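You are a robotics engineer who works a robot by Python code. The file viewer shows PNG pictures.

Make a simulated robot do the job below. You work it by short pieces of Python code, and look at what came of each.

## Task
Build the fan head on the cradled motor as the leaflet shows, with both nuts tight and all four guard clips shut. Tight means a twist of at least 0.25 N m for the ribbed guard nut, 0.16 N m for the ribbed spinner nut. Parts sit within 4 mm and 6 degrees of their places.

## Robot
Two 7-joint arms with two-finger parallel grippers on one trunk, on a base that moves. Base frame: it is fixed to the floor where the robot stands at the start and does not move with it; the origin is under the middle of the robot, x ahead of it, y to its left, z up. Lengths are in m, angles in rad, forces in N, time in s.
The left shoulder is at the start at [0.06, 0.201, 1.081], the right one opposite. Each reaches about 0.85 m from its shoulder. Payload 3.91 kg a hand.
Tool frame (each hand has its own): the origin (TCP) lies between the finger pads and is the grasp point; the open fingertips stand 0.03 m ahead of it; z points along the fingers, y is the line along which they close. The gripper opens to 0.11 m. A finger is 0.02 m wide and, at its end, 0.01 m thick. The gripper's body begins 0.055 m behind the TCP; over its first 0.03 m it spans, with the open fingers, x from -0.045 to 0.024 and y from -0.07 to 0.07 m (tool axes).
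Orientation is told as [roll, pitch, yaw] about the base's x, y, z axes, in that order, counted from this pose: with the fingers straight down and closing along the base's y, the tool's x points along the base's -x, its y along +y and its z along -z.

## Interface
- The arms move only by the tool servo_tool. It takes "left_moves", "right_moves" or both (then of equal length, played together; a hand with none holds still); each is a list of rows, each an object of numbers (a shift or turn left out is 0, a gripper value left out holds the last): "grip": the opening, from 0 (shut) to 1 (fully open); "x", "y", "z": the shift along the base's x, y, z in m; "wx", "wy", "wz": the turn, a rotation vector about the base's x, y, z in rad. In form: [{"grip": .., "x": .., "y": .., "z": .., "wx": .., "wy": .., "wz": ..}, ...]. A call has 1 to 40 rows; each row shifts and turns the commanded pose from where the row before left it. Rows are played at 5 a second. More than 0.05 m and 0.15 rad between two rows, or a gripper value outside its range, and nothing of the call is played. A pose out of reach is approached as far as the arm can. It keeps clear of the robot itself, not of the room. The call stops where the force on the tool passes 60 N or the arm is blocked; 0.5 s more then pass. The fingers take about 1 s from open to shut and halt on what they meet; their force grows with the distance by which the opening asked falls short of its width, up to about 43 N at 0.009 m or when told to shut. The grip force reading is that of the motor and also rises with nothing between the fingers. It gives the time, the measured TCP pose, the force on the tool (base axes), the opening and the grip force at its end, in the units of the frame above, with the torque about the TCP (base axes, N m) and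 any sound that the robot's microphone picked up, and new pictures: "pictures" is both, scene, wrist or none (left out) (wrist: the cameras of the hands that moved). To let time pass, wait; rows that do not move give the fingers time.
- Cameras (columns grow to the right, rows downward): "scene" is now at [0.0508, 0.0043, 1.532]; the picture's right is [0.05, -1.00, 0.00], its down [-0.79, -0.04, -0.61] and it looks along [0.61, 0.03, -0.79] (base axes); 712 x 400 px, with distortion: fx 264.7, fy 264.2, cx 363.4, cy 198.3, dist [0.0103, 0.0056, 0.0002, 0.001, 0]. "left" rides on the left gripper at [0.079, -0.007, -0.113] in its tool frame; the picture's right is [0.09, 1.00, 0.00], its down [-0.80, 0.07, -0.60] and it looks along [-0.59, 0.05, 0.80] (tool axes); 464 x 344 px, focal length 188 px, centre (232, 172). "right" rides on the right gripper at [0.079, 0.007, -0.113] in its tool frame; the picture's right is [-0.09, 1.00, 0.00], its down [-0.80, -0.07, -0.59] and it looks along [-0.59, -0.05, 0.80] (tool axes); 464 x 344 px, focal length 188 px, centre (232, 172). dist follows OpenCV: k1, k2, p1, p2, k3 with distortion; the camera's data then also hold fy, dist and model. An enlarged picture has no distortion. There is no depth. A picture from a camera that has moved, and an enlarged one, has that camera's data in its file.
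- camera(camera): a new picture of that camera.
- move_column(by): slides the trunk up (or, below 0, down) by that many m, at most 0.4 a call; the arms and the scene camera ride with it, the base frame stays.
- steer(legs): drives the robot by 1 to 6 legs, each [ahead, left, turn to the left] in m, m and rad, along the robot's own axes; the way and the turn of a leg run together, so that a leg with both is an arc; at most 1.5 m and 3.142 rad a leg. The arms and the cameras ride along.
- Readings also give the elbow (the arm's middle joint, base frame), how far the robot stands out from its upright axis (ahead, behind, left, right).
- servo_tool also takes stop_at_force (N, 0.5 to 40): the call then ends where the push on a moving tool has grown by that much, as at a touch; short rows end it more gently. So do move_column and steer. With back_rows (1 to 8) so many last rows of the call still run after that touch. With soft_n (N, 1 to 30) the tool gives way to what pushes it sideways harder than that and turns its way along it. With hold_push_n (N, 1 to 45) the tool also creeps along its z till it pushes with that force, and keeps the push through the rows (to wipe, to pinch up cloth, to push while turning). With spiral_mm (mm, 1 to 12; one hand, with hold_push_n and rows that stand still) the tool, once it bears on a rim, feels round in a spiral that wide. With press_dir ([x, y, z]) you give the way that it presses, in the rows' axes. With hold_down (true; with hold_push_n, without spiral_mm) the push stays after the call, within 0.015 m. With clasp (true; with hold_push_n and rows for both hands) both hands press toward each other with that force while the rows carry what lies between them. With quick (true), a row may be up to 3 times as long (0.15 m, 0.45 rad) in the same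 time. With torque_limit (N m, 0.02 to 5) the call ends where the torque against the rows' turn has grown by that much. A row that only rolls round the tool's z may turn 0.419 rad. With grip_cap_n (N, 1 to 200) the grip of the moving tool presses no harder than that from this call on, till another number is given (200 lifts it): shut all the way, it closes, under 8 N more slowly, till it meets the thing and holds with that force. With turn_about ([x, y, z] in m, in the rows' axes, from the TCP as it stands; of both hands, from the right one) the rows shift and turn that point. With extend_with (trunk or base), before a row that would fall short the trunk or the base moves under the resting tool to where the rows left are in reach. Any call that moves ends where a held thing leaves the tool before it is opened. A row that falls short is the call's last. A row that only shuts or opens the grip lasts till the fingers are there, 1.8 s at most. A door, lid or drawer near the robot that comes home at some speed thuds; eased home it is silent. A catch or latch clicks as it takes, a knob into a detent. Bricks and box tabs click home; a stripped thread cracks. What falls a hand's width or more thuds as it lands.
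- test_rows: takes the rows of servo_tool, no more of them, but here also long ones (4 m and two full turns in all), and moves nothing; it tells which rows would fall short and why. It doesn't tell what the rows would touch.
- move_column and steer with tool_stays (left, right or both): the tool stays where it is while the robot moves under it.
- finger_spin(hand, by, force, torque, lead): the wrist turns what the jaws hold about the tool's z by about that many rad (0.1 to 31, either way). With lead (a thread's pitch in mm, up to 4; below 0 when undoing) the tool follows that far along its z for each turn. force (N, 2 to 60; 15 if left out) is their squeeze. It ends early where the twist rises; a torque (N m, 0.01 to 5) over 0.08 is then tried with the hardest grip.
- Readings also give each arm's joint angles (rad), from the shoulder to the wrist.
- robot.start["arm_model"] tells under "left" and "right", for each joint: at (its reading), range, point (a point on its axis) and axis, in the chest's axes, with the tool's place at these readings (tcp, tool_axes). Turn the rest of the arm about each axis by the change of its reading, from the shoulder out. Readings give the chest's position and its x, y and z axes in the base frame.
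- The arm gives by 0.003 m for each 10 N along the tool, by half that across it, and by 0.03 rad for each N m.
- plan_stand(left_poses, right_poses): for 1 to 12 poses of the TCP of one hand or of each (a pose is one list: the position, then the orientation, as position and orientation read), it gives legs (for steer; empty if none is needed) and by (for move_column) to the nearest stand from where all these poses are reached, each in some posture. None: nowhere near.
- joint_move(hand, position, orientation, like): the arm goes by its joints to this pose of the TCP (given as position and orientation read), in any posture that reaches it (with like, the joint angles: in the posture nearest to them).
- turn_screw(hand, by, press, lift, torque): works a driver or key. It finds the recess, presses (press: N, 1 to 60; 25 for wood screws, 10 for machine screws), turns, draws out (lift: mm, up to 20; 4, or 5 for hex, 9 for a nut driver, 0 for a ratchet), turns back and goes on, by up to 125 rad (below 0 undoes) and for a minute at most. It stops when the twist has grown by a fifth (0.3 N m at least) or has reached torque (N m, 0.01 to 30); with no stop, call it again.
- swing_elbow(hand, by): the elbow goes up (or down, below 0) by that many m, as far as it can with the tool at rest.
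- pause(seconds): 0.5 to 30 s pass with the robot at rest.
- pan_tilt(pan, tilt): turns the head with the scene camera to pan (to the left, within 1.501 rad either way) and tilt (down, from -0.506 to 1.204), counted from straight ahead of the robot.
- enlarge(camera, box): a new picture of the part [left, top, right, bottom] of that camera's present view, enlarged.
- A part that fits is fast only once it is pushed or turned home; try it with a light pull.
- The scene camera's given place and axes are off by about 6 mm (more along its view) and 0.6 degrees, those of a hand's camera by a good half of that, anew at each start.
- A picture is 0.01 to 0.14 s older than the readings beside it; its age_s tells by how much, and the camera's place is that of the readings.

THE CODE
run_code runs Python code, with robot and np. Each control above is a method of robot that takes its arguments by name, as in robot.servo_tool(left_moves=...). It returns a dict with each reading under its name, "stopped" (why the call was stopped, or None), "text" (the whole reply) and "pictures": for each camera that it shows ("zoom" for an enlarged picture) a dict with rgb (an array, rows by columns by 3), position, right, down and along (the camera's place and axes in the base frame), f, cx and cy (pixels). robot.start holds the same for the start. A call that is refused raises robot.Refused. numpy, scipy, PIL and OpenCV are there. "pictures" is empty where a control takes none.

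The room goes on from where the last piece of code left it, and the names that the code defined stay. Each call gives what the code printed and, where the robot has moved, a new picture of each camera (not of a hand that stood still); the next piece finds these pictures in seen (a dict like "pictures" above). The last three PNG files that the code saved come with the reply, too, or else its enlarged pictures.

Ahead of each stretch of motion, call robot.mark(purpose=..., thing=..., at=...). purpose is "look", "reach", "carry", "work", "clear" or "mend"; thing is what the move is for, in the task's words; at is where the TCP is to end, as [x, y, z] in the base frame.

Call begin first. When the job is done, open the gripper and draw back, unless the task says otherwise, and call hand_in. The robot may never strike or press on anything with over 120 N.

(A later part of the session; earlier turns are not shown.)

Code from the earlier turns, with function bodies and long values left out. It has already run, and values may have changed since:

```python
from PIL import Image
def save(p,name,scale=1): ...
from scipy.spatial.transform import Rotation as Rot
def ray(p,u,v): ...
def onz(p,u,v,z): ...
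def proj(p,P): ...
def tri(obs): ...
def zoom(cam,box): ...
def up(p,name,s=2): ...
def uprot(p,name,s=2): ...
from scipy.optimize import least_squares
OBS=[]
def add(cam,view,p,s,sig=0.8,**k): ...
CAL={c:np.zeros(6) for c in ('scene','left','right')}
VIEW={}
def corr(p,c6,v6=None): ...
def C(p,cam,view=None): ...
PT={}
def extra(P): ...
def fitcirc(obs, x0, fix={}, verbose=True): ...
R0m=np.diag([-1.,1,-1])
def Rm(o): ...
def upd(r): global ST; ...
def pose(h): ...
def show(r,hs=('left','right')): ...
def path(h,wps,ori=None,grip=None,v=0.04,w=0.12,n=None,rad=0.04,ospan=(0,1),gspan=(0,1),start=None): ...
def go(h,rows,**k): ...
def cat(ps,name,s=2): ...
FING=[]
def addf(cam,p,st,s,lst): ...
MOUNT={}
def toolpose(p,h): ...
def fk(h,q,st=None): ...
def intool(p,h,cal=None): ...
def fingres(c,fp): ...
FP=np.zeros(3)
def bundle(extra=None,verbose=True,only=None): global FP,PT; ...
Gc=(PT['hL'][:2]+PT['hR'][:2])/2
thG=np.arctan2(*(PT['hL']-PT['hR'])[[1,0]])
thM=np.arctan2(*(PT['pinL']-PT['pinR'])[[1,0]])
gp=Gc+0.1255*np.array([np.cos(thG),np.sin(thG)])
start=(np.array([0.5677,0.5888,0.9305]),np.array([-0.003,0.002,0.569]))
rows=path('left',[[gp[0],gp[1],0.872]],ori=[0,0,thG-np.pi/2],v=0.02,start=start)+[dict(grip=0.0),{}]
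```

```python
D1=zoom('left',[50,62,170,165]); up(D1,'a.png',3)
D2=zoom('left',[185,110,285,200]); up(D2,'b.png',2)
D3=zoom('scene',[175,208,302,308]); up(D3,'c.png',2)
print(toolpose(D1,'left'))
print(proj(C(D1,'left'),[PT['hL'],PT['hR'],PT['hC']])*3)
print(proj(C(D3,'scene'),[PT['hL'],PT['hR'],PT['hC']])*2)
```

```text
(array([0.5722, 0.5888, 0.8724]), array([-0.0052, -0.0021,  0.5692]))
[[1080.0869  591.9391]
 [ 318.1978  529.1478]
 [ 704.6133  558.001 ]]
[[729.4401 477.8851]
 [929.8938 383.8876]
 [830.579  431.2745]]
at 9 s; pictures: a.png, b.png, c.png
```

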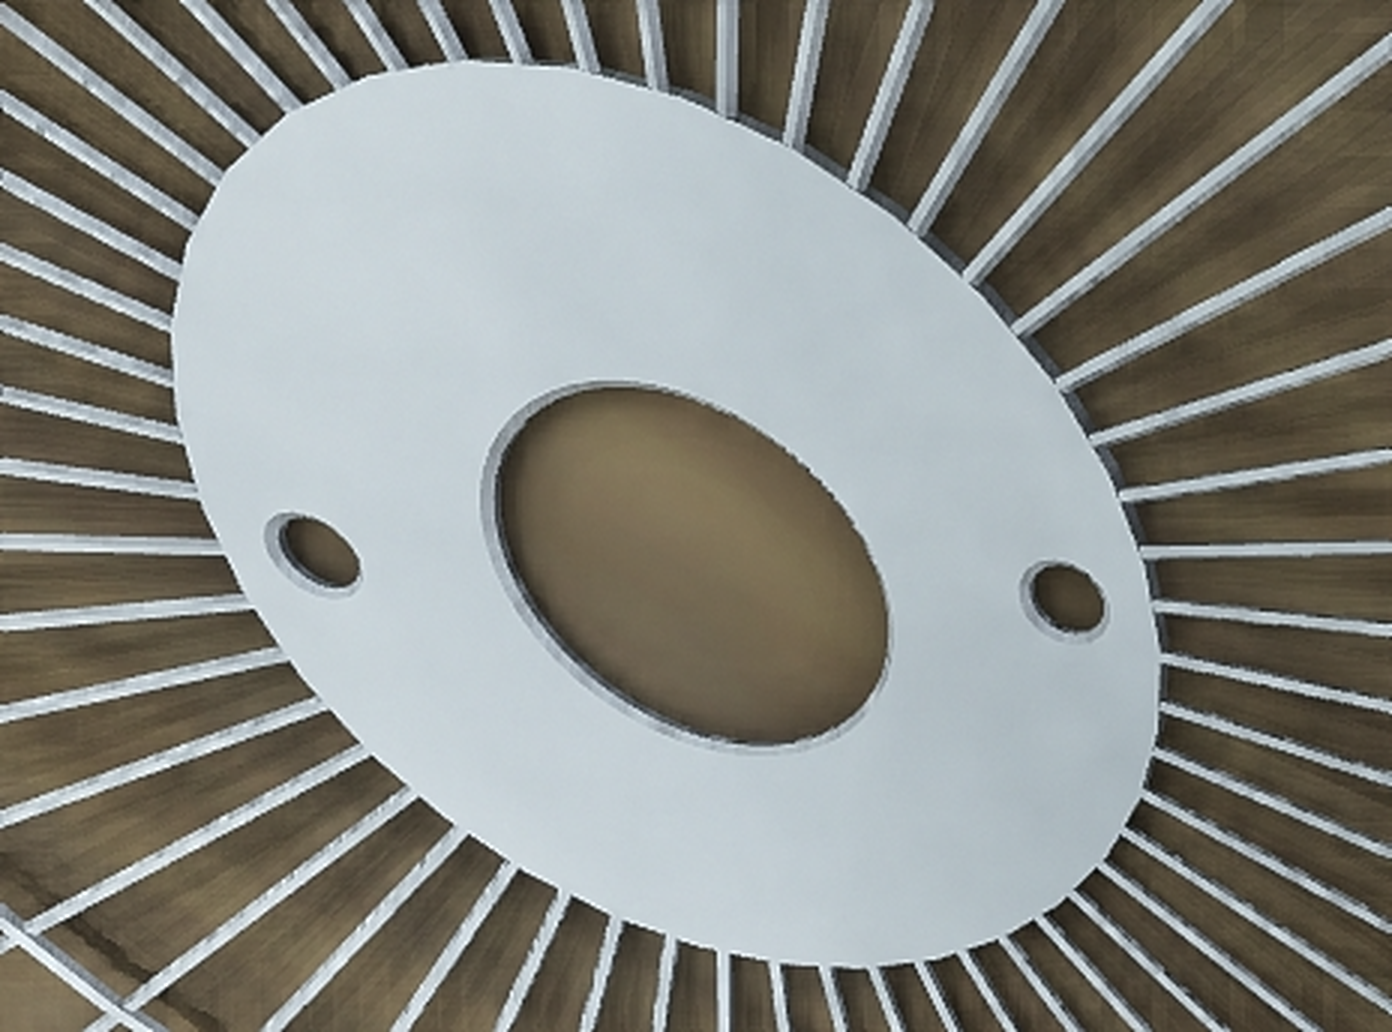

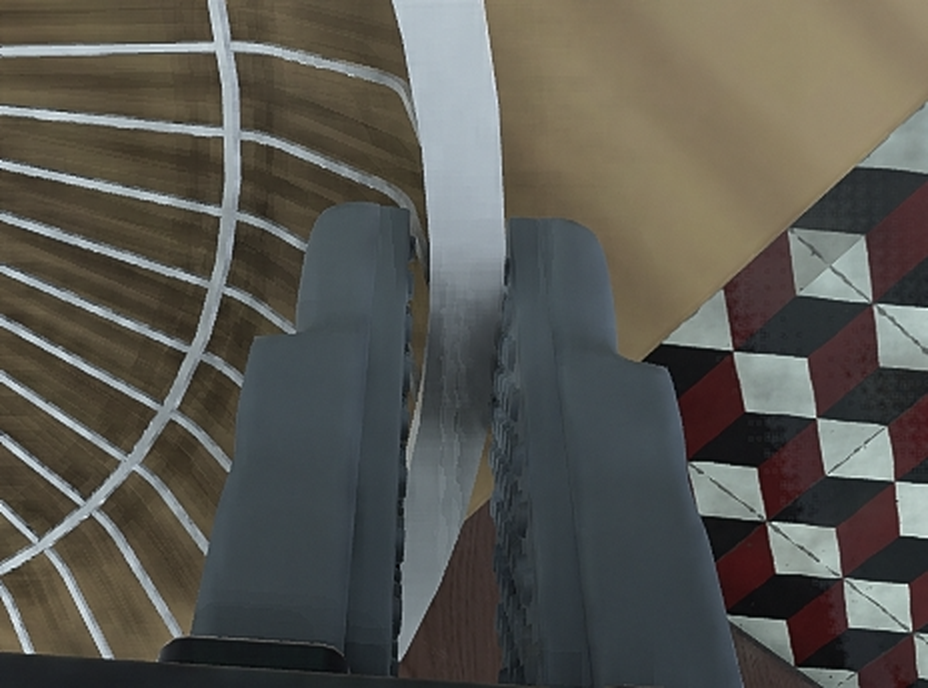

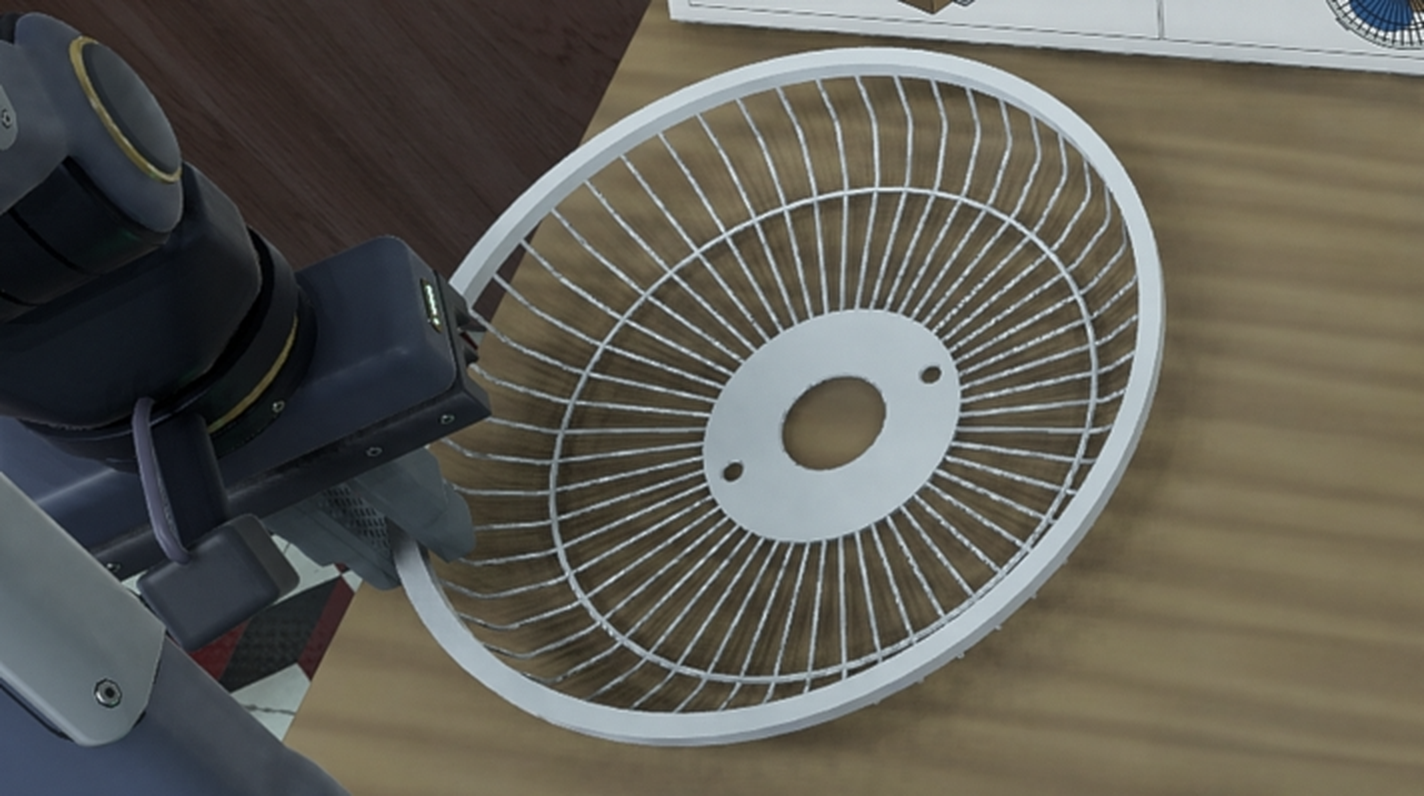

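```python
robot.mark(purpose='carry',thing='rear guard',at=[0.575,0.575,1.0])
rows=path('left',[[0.572,0.588,0.94],[0.578,0.57,1.0]],v=0.03)
r=go('left',rows)
D1=zoom('left',[40,55,170,170]); up(D1,'a.png',3)
D2=zoom('left',[185,110,285,200]); up(D2,'b.png',2)
```

```text
t 11.0 stopped: None
left [0.5758, 0.5704, 0.9987] [0.012, -0.002, 0.575] F [0.0, -0.1, -2.3] T [0.17, 0.1, -0.01] w 0.008 g 43.1 q [0.169, 0.068, -0.468, 1.984, -0.332, 0.908, 0.124]
  | left joints allow a turn about the tool's z of: [3.142, -4.189]
at 11 s; pictures: scene, left, a.png, b.png
```

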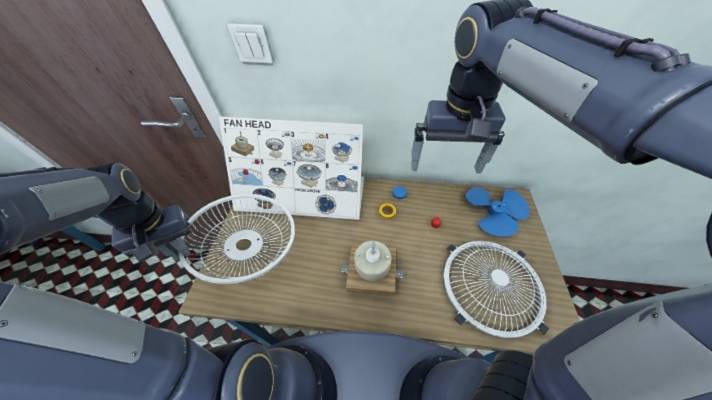

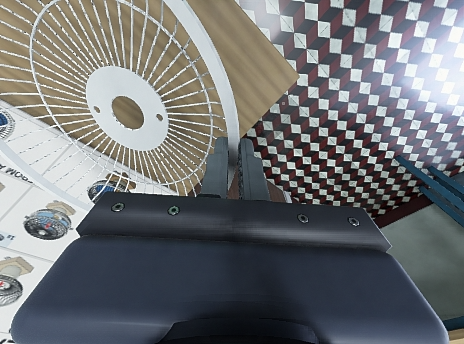

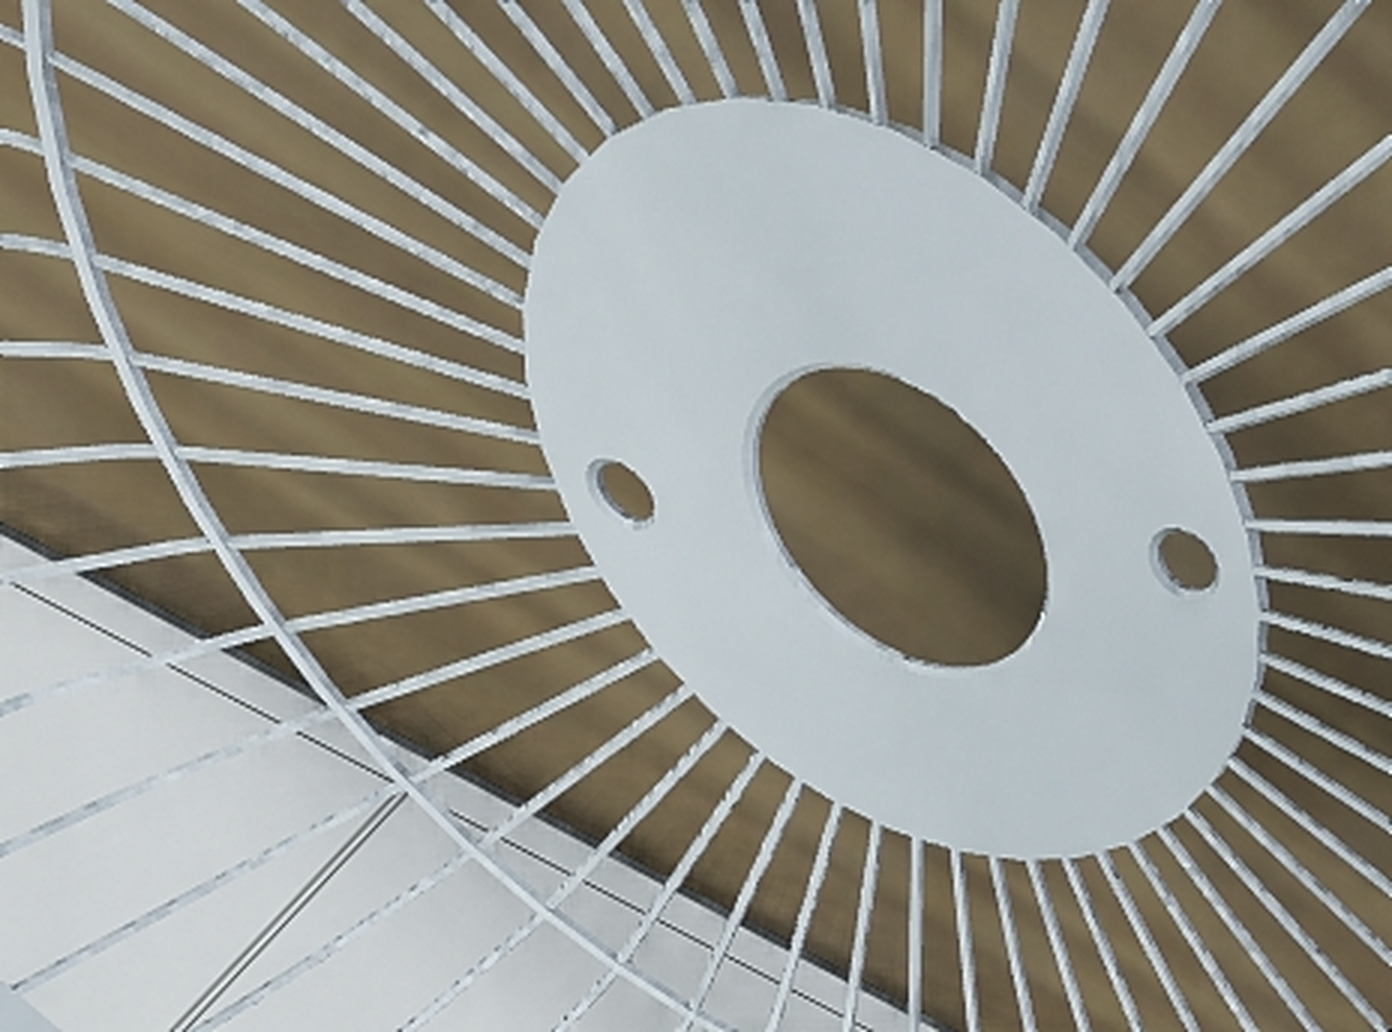

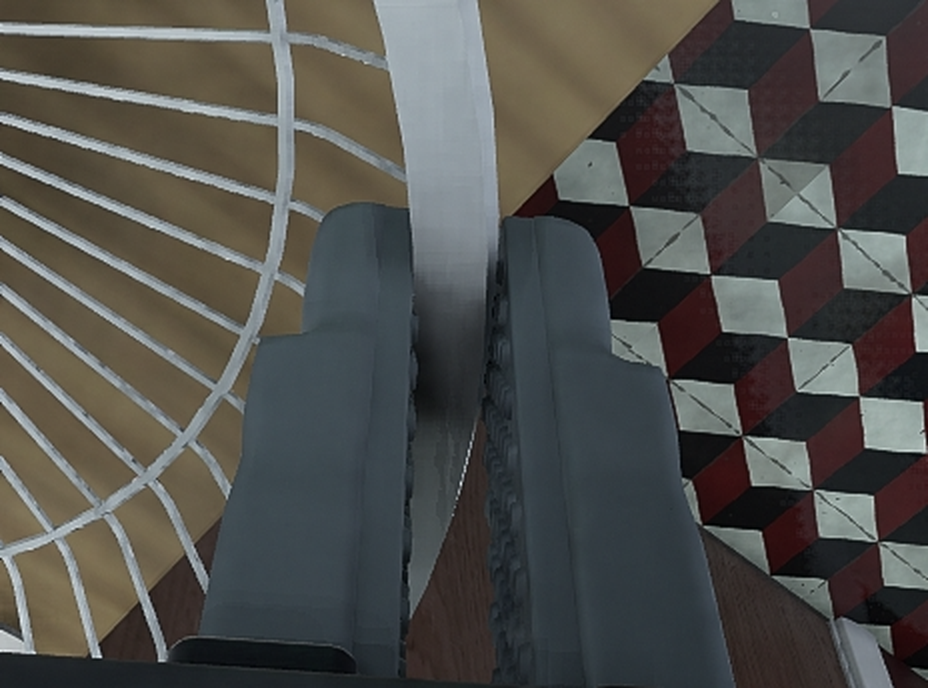

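```python
D3=zoom('scene',[175,190,302,290]); up(D3,'c.png',2)
```

```text
at 11 s; pictures: c.png
```

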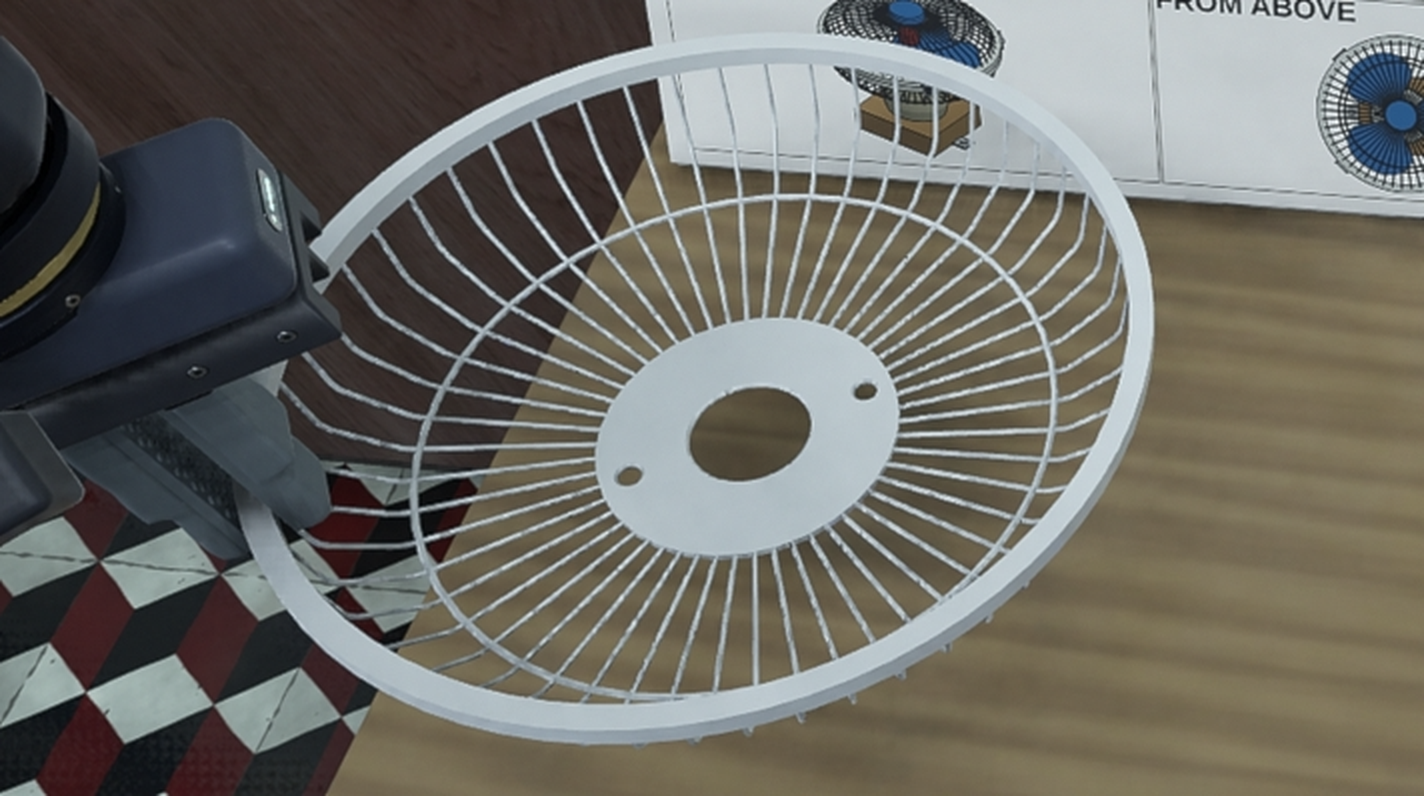

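```python
def fitpose(pts,circs,x0,verbose=True,prior=None):
    # pts: (pic,scale,local xyz,(u,v)); circs: (pic,scale,R,z,[(u,v)..]); x = centre + rotvec
    def res(x):
        R=Rot.from_rotvec(x[3:]).as_matrix(); r=[]
        for p,s,X,(u,v) in pts:
            o,d=ray(p,u/s,v/s); W=R@np.array(X)+x[:3]-o; r+=list((W-d*(W@d))*1000)
        for p,s,rad,z,uv in circs:
            for u,v in uv:
                o,d=ray(p,u/s,v/s); o=R.T@(o-x[:3]); d=R.T@d; X=o+d*(z-o[2])/d[2]; r.append((np.linalg.norm(X[:2])-rad)*700)
        if prior: r+=list(prior(x))
        return np.array(r)
    s=least_squares(res,np.array(x0,float),x_scale=.001,loss='soft_l1')
    R=Rot.from_rotvec(s.x[3:]).as_matrix()
    if verbose: print('centre',s.x[:3],'euler deg',Rot.from_matrix(R).as_euler('xyz',degrees=True),'axis',R[:,2],'rms',round(float(np.sqrt(np.mean(s.fun**2))),2))
    return s.x[:3],R
d1,d2,d3=C(D1,'left'),C(D2,'left'),C(D3,'scene')
HL,HR=(0,.037,0),(0,-.037,0)
cG,RG=fitpose([(d1,3,HL,(1184,563)),(d1,3,HR,(620,493)),(d3,2,HL,(629,475)),(d3,2,HR,(864,391))],
 [(d1,3,.0956,.0043,[(37,0),(122,357),(226,543),(410,783),(620,965)]),(d2,2,.0956,.0043,[(286,150),(270,270),(140,478)]),(d2,2,.122,.0527,[(405,170),(375,0)]),
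  (d1,3,.0457,0,[(524,330),(760,97),(1260,610),(1045,858)]),
  (d3,2,.0956,.0043,[(415,490),(800,197),(1052,400),(600,691)]),(d3,2,.1295,.0527,[(790,33),(1153,300),(400,162)])],[0.63,0.47,0.91,0,0,0.57])
tp,to=toolpose(D1,'left'); Rt=Rm(to); print(tp,to)
G_in=(Rt.T@(cG-tp),Rt.T@RG); print(G_in)
```

```text
centre [0.6389 0.4762 0.9098] euler deg [10.55   -0.0176 34.5272] axis [ 0.1035 -0.151   0.9831] rms 0.3
[0.5758 0.572  0.9998] [ 0.0104 -0.0035  0.5729]
(array([-0.0008, -0.1157,  0.0887]), array([[-0.9996,  0.0286, -0.0086],
       [ 0.0297,  0.9845, -0.1728],
       [ 0.0035, -0.173 , -0.9849]]))
at 11 s; pictures: none, as the robot has not moved
```

```python
def rows_from_poses(poses):
    rows=[]
    for (p0,R0_),(p1,R1_) in zip(poses[:-1],poses[1:]):
        d=p1-p0; a=Rot.from_matrix(R1_@R0_.T).as_rotvec()
        rows.append(dict(x=float(d[0]),y=float(d[1]),z=float(d[2]),wx=float(a[0]),wy=float(a[1]),wz=float(a[2])))
    return rows
def objpath(h,c0,Robj0,held,wps,Robj1,**k):
    # path of a held thing's centre; held=(offset,rot) in the tool frame
    e=lambda R: Rot.from_matrix(R@R0m.T).as_euler('xyz')
    rs=path(h,wps,ori=e(Robj1),start=(c0,e(Robj0)),**k)
    c=c0.copy(); R=Robj0.copy(); poses=[]
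    def tool(c,R): Rt=R@held[1].T; return c-Rt@held[0],Rt
    poses.append(tool(c,R))
    for x in rs:
        c=c+np.array([x['x'],x['y'],x['z']]); R=Rot.from_rotvec([x['wx'],x['wy'],x['wz']]).as_matrix()@R; poses.append(tool(c,R))
    return rows_from_poses(poses),poses
Rz=lambda a: Rot.from_rotvec([0,0,a]).as_matrix()
M=(PT['shaft'][:2]+PT['boss'][:2]+PT['pinL'][:2]+PT['pinR'][:2])/4; print(M)
RGt=Rz(thM-np.pi/2)
rows,poses=objpath('left',cG,RG,G_in,[[0.632,0.40,1.005],[M[0],M[1],1.005],[M[0],M[1],0.925]],RGt,v=0.028,rad=0.028,ospan=(0,0.6))
for (p,R) in poses: print(p+R@G_in[0], np.degrees(np.arccos((R@G_in[1])[2,2])).round(1))
print(robot.test_rows(left_moves=rows)['text'],poses[-1][0])
```

```text
[0.6285 0.1392]
[0.6389 0.4762 0.9098] 10.5
[0.6387 0.4734 0.9133] 10.4
[0.6379 0.4652 0.9236] 9.9
[0.6367 0.4515 0.9407] 9.0
[0.6352 0.435  0.9613] 8.0
[0.6337 0.4185 0.9818] 7.0
[0.6324 0.3987 0.9988] 6.0
[0.6316 0.3733 1.005 ] 4.9
[0.6313 0.3469 1.005 ] 3.9
[0.6309 0.3205 1.005 ] 2.8
[0.6306 0.2941 1.005 ] 1.8
[0.6302 0.2677 1.005 ] 0.7
code29:22: RuntimeWarning: invalid value encountered in arccos
  for (p,R) in poses: print(p+R@G_in[0], np.degrees(np.arccos((R@G_in[1])[2,2])).round(1))
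[0.6299 0.2413 1.005 ] nan
[0.6295 0.215  1.005 ] nan
[0.6292 0.1886 1.005 ] nan
[0.6288 0.1622 1.0047] nan
[0.6285 0.1415 0.9907] nan
[0.6285 0.1392 0.9646] nan
[0.6285 0.1392 0.9426] nan
[0.6285 0.1392 0.9294] nan
[0.6285 0.1392 0.925 ] nan
every row is in reach [0.6369 0.2682 0.9924]
at 11 s; pictures: scene
```

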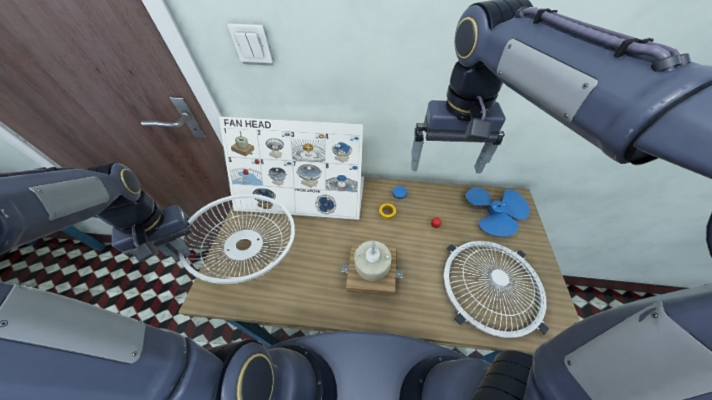

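```python
rows1,poses1=objpath('left',cG,RG,G_in,[[0.632,0.40,1.005],[M[0],M[1]+0.02,1.005],[M[0],M[1],0.99]],RGt,v=0.032,rad=0.03,ospan=(0,0.7))
rows2,poses2=objpath('left',np.array([M[0],M[1],0.99]),RGt,G_in,[[M[0],M[1],0.925]],RGt,v=0.02)
robot.mark(purpose='carry',thing='rear guard',at=poses2[-1][0].tolist())
r=go('left',rows1+rows2)
```

```text
t 16.4 stopped: None
left [0.6367, 0.2683, 0.9917] [-0.18, -0.015, -0.074] F [-0.2, 0.0, -1.2] T [0.17, 0.0, 0.01] w 0.008 g 42.8 q [-0.269, 0.298, -0.042, 2.093, -0.216, 0.798, 0.309]
  | left joints allow a turn about the tool's z of: [4.189, -4.014]
at 16 s; pictures: scene, left
```

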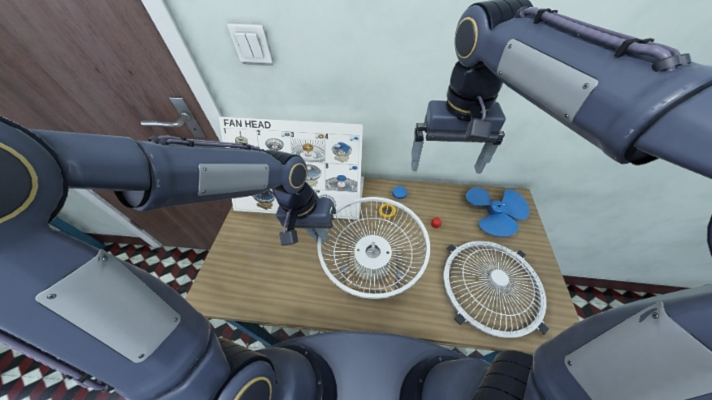

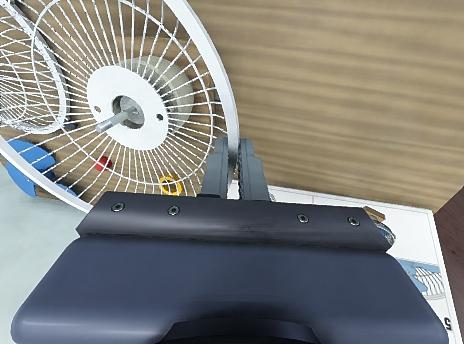

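```python
E_l=zoom('left',[80,60,200,160]); up(E_l,'a.png',3)
E_s=zoom('scene',[312,190,436,304]); E_s2=zoom('scene',[335,220,411,286]); up(E_s2,'b.png',2)
E_r=zoom('right',[255,0,365,82]); up(E_r,'c.png',3)
```

```text
at 16 s; pictures: a.png, b.png, c.png
```

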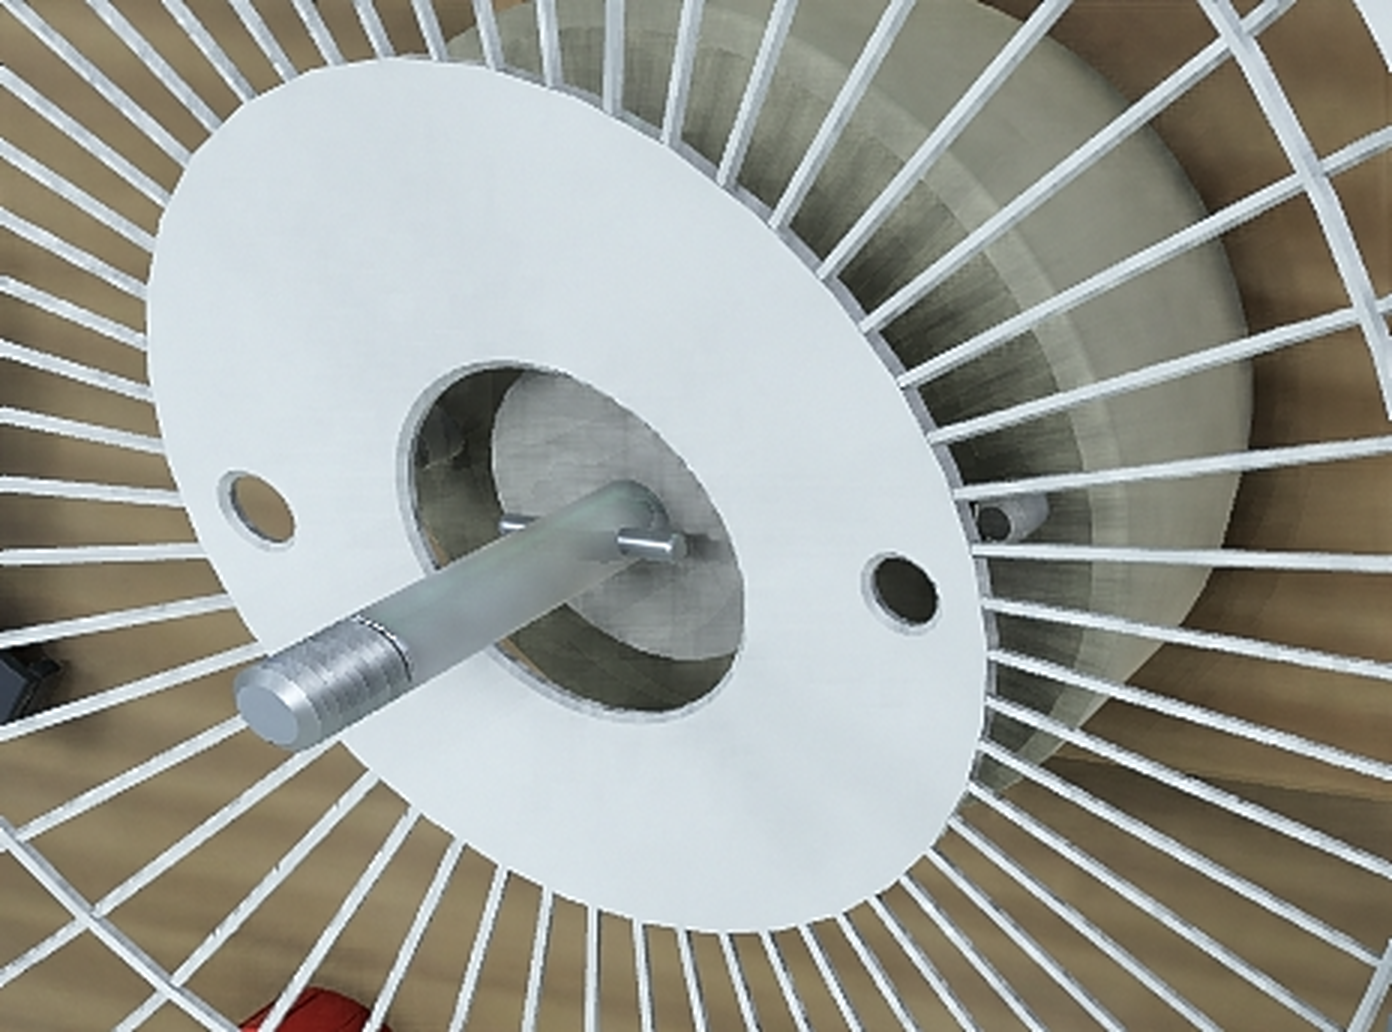

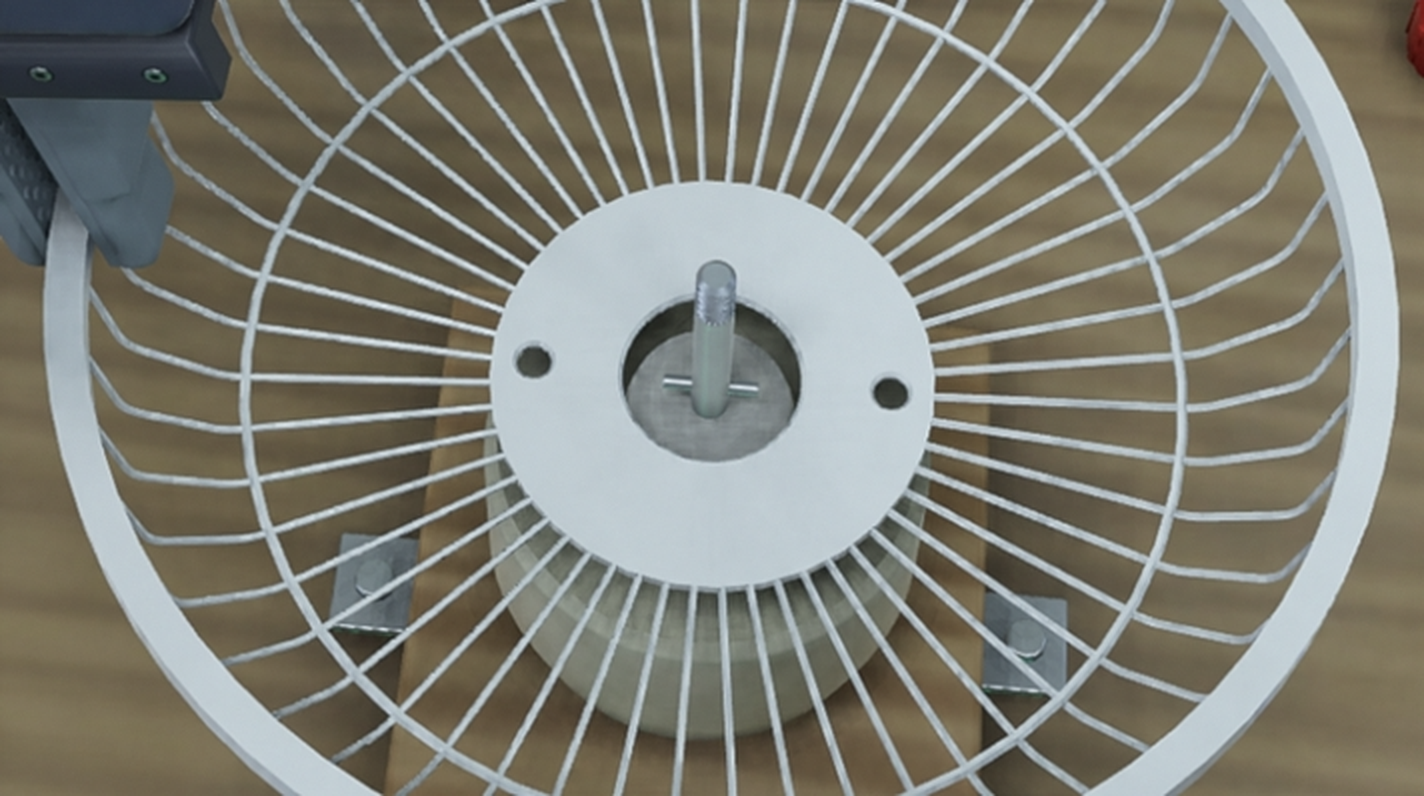

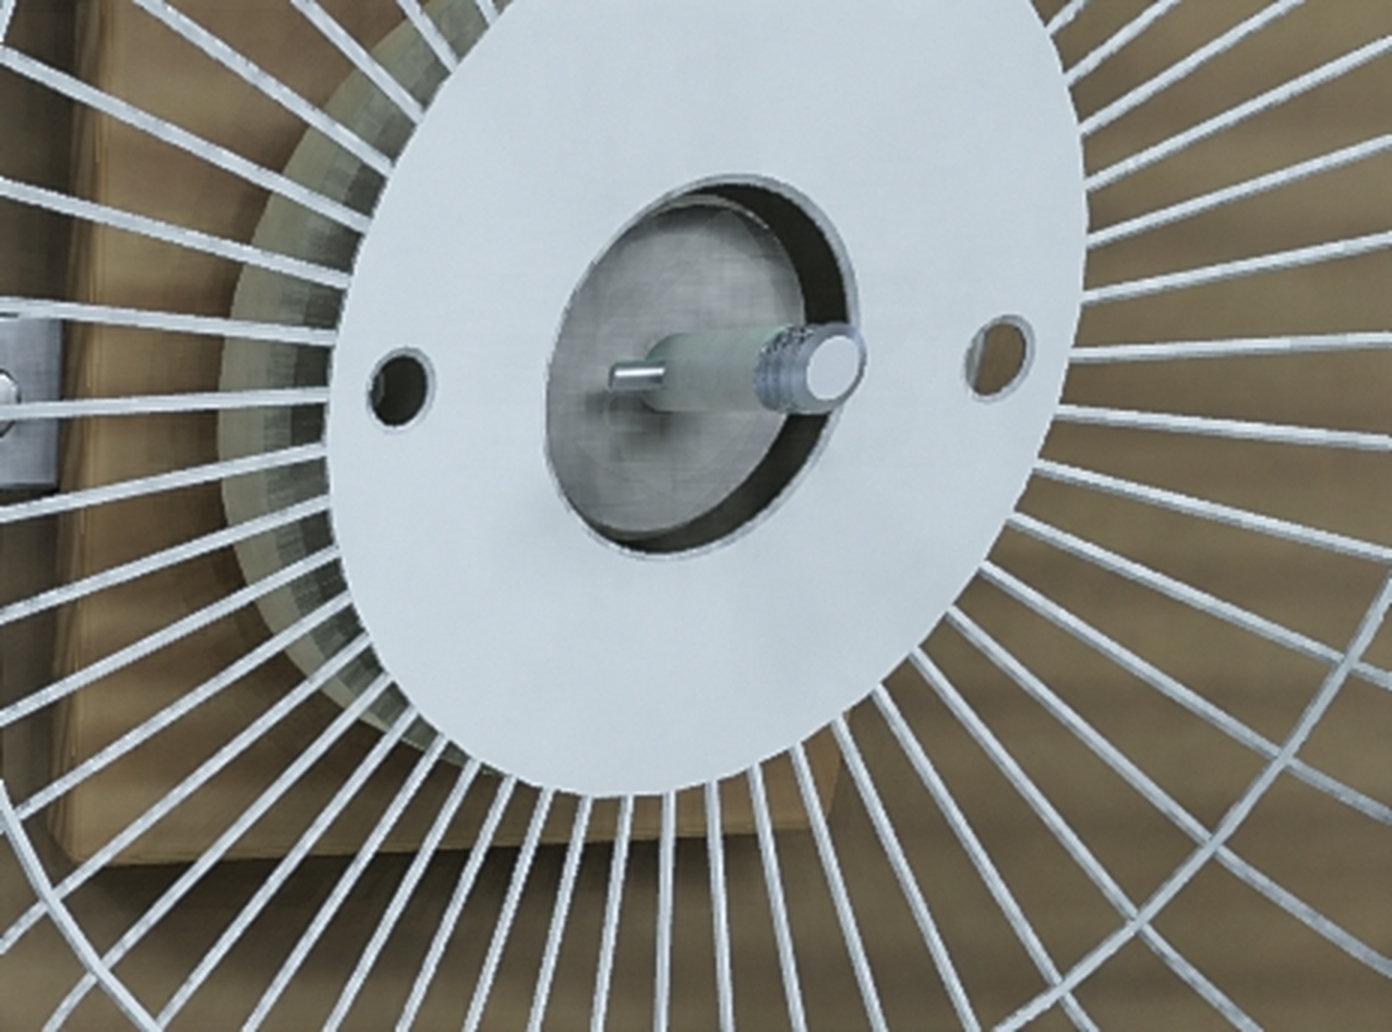

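```python
add('left','L3',E_l,3,1.0,shaft=(268,712),cpL=(678,547),pinL=(994,523),g1L=(902,593),g1R=(257,511))
add('scene','S3',E_s2,2,shaft=(716,275),cpL=(664,381),cpR=(758,389),bLf=(342,534),bRf=(1066,599),scrL=(373,578),scrR=(1026,639),g1L=(533,361),g1R=(890,393))
add('right','R3',E_r,3,shaft=(833,367),cpR=(612,377),g1L=(999,358),g1R=(401,389))
bundle(extra,only=['shaft','boss','pinL','pinR','g1L','g1R','bLf'])
el,es,er=C(E_l,'left','L3'),C(E_s2,'scene','S3'),C(E_r,'right','R3')
cG,RG=fitpose([(el,3,HL,(902,593)),(el,3,HR,(257,511)),(es,2,HL,(533,361)),(es,2,HR,(890,393)),(er,3,HL,(999,358)),(er,3,HR,(401,389))],
 [(el,3,.0956,.0043,[(1210,0),(1314,175),(92,915),(0,822)]),(es,2,.0956,.0043,[(244,400),(1182,410),(410,75),(945,37),(400,718),(1020,738)]),(er,3,.0956,.0043,[(1345,665),(1138,922),(55,903)]),
  (es,2,.1295,.0527,[(44,330),(1398,350)]),(es,2,.0457,0,[(490,385),(935,385),(715,181)]),(el,3,.0457,0,[(146,310),(405,57),(735,932)])],[0.6285,0.139,0.925,0,0,-0.047])
M=(PT['shaft'][:2]+PT['boss'][:2]+PT['pinL'][:2]+PT['pinR'][:2])/4; thM=np.arctan2(*(PT['pinL']-PT['pinR'])[[1,0]]); print(M,np.degrees(thM)-90)
```

```text
cost 33.60088881385567 n 197 FP [-0.0002  0.0012 -0.0003]
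[('S0', 'scrL', array([ 1.4, -2.8])), ('L0', 'bLf', array([-1.5, -1.2]))]
scene [-0.0011 -0.001   0.0086  0.0015 -0.0053  0.0001] [0.0011 0.0013 0.0016 0.0017 0.0016 0.0014]
left [-0.0007 -0.0001 -0.0012  0.0022 -0.0036  0.0019] [0.0004 0.0006 0.0015 0.0018 0.0017 0.0013]
right [ 0.0025  0.0006  0.0038 -0.0061  0.0022 -0.    ] [0.0004 0.0006 0.0015 0.0018 0.0016 0.0013]
bLf [0.6437 0.2254 0.804 ] [0.001  0.0005 0.0017]
boss [0.6279 0.1394 0.9144] [0.0009 0.0005 0.0016]
g1L [0.6302 0.1762 0.9257] [0.0009 0.0005 0.0016]
g1R [0.6267 0.1024 0.926 ] [0.0009 0.0005 0.0016]
pinL [0.6299 0.1763 0.904 ] [0.0009 0.0005 0.0016]
pinR [0.6264 0.1024 0.9039] [0.0009 0.0005 0.0016]
shaft [0.6282 0.1393 0.9695] [0.0009 0.0004 0.0015]
centre [0.6284 0.1392 0.9259] euler deg [ 0.037  -0.3475 -2.6857] axis [-0.0061 -0.0004  1.    ] rms 0.13
[0.6281 0.1394] -2.7272537805633306
at 16 s; pictures: none, as the robot has not moved
```

```python
robot.mark(purpose='carry',thing='rear guard',at=[0.6365,0.2685,0.963])
rows=[dict(x=-0.0003,y=0.0002,z=-0.005)]+[dict(z=-0.005)]*3+[dict(z=-0.003)]*2+[dict(z=-0.0015)]*2+[{},{}]
r=go('left',rows,stop_at_force=5)
E_l=zoom('left',[80,60,200,160]); up(E_l,'a.png',2)
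E_s2=zoom('scene',[335,226,411,292]); up(E_s2,'b.png',2)
```

```text
t 18.5 stopped: None
left [0.6361, 0.2693, 0.9635] [-0.187, -0.015, -0.072] F [0.4, 1.3, 1.8] T [-0.1, -0.01, -0.01] w 0.008 g 42.8 q [-0.239, 0.361, -0.052, 2.126, -0.22, 0.693, 0.288]
  | left joints allow a turn about the tool's z of: [4.189, -4.014]
at 19 s; pictures: scene, left, a.png, b.png
```

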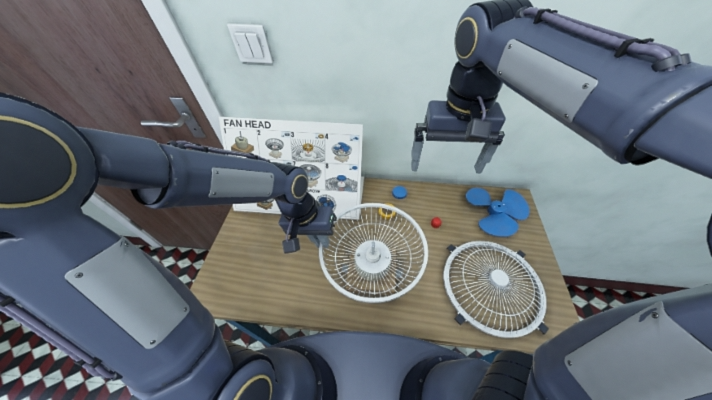

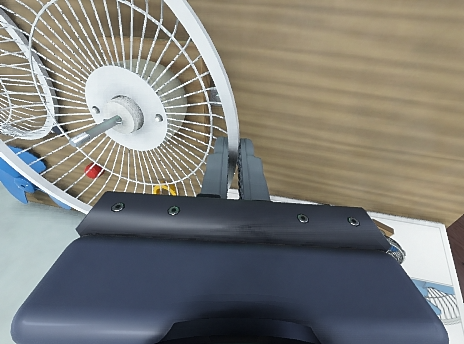

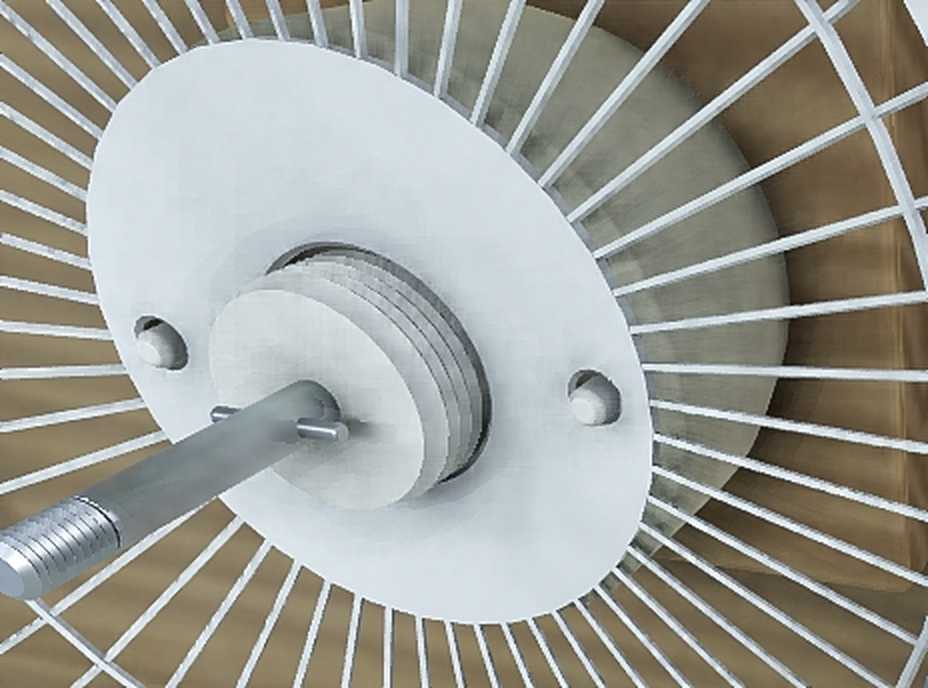

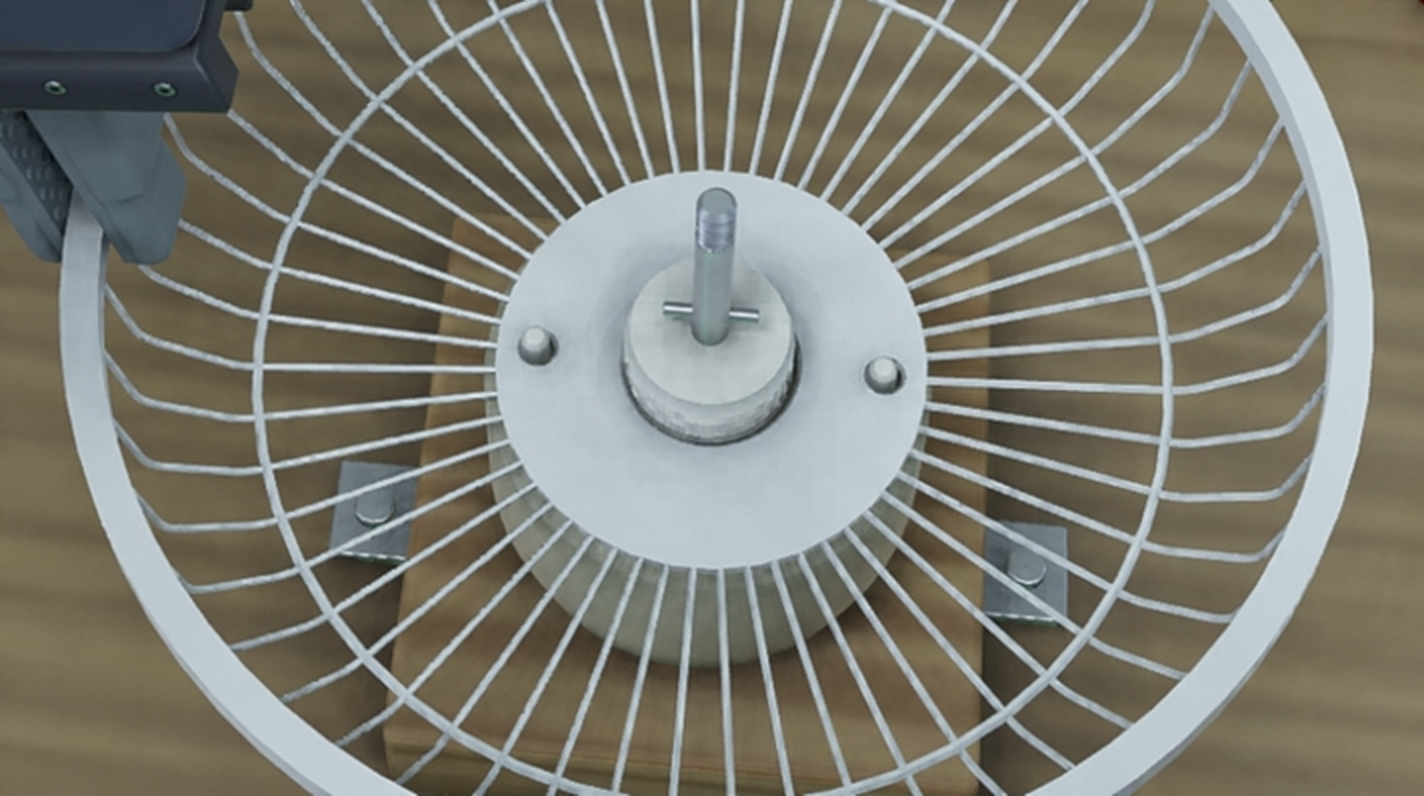

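```python
T1=zoom('left',[58,108,134,164]); T2=zoom('left',[92,82,168,138])
def cropup(p,box,s,name):
    im=Image.fromarray(p['rgb']).crop(box); im.resize((int(im.width*s),int(im.height*s)),Image.BICUBIC).save(name)
cropup(T1,(50,100,250,260),6,'a.png'); cropup(T2,(90,40,340,300),4,'b.png')
print(T1['f'],T2['f'])
```

```text
1150.9 1150.9
at 19 s; pictures: a.png, b.png
```

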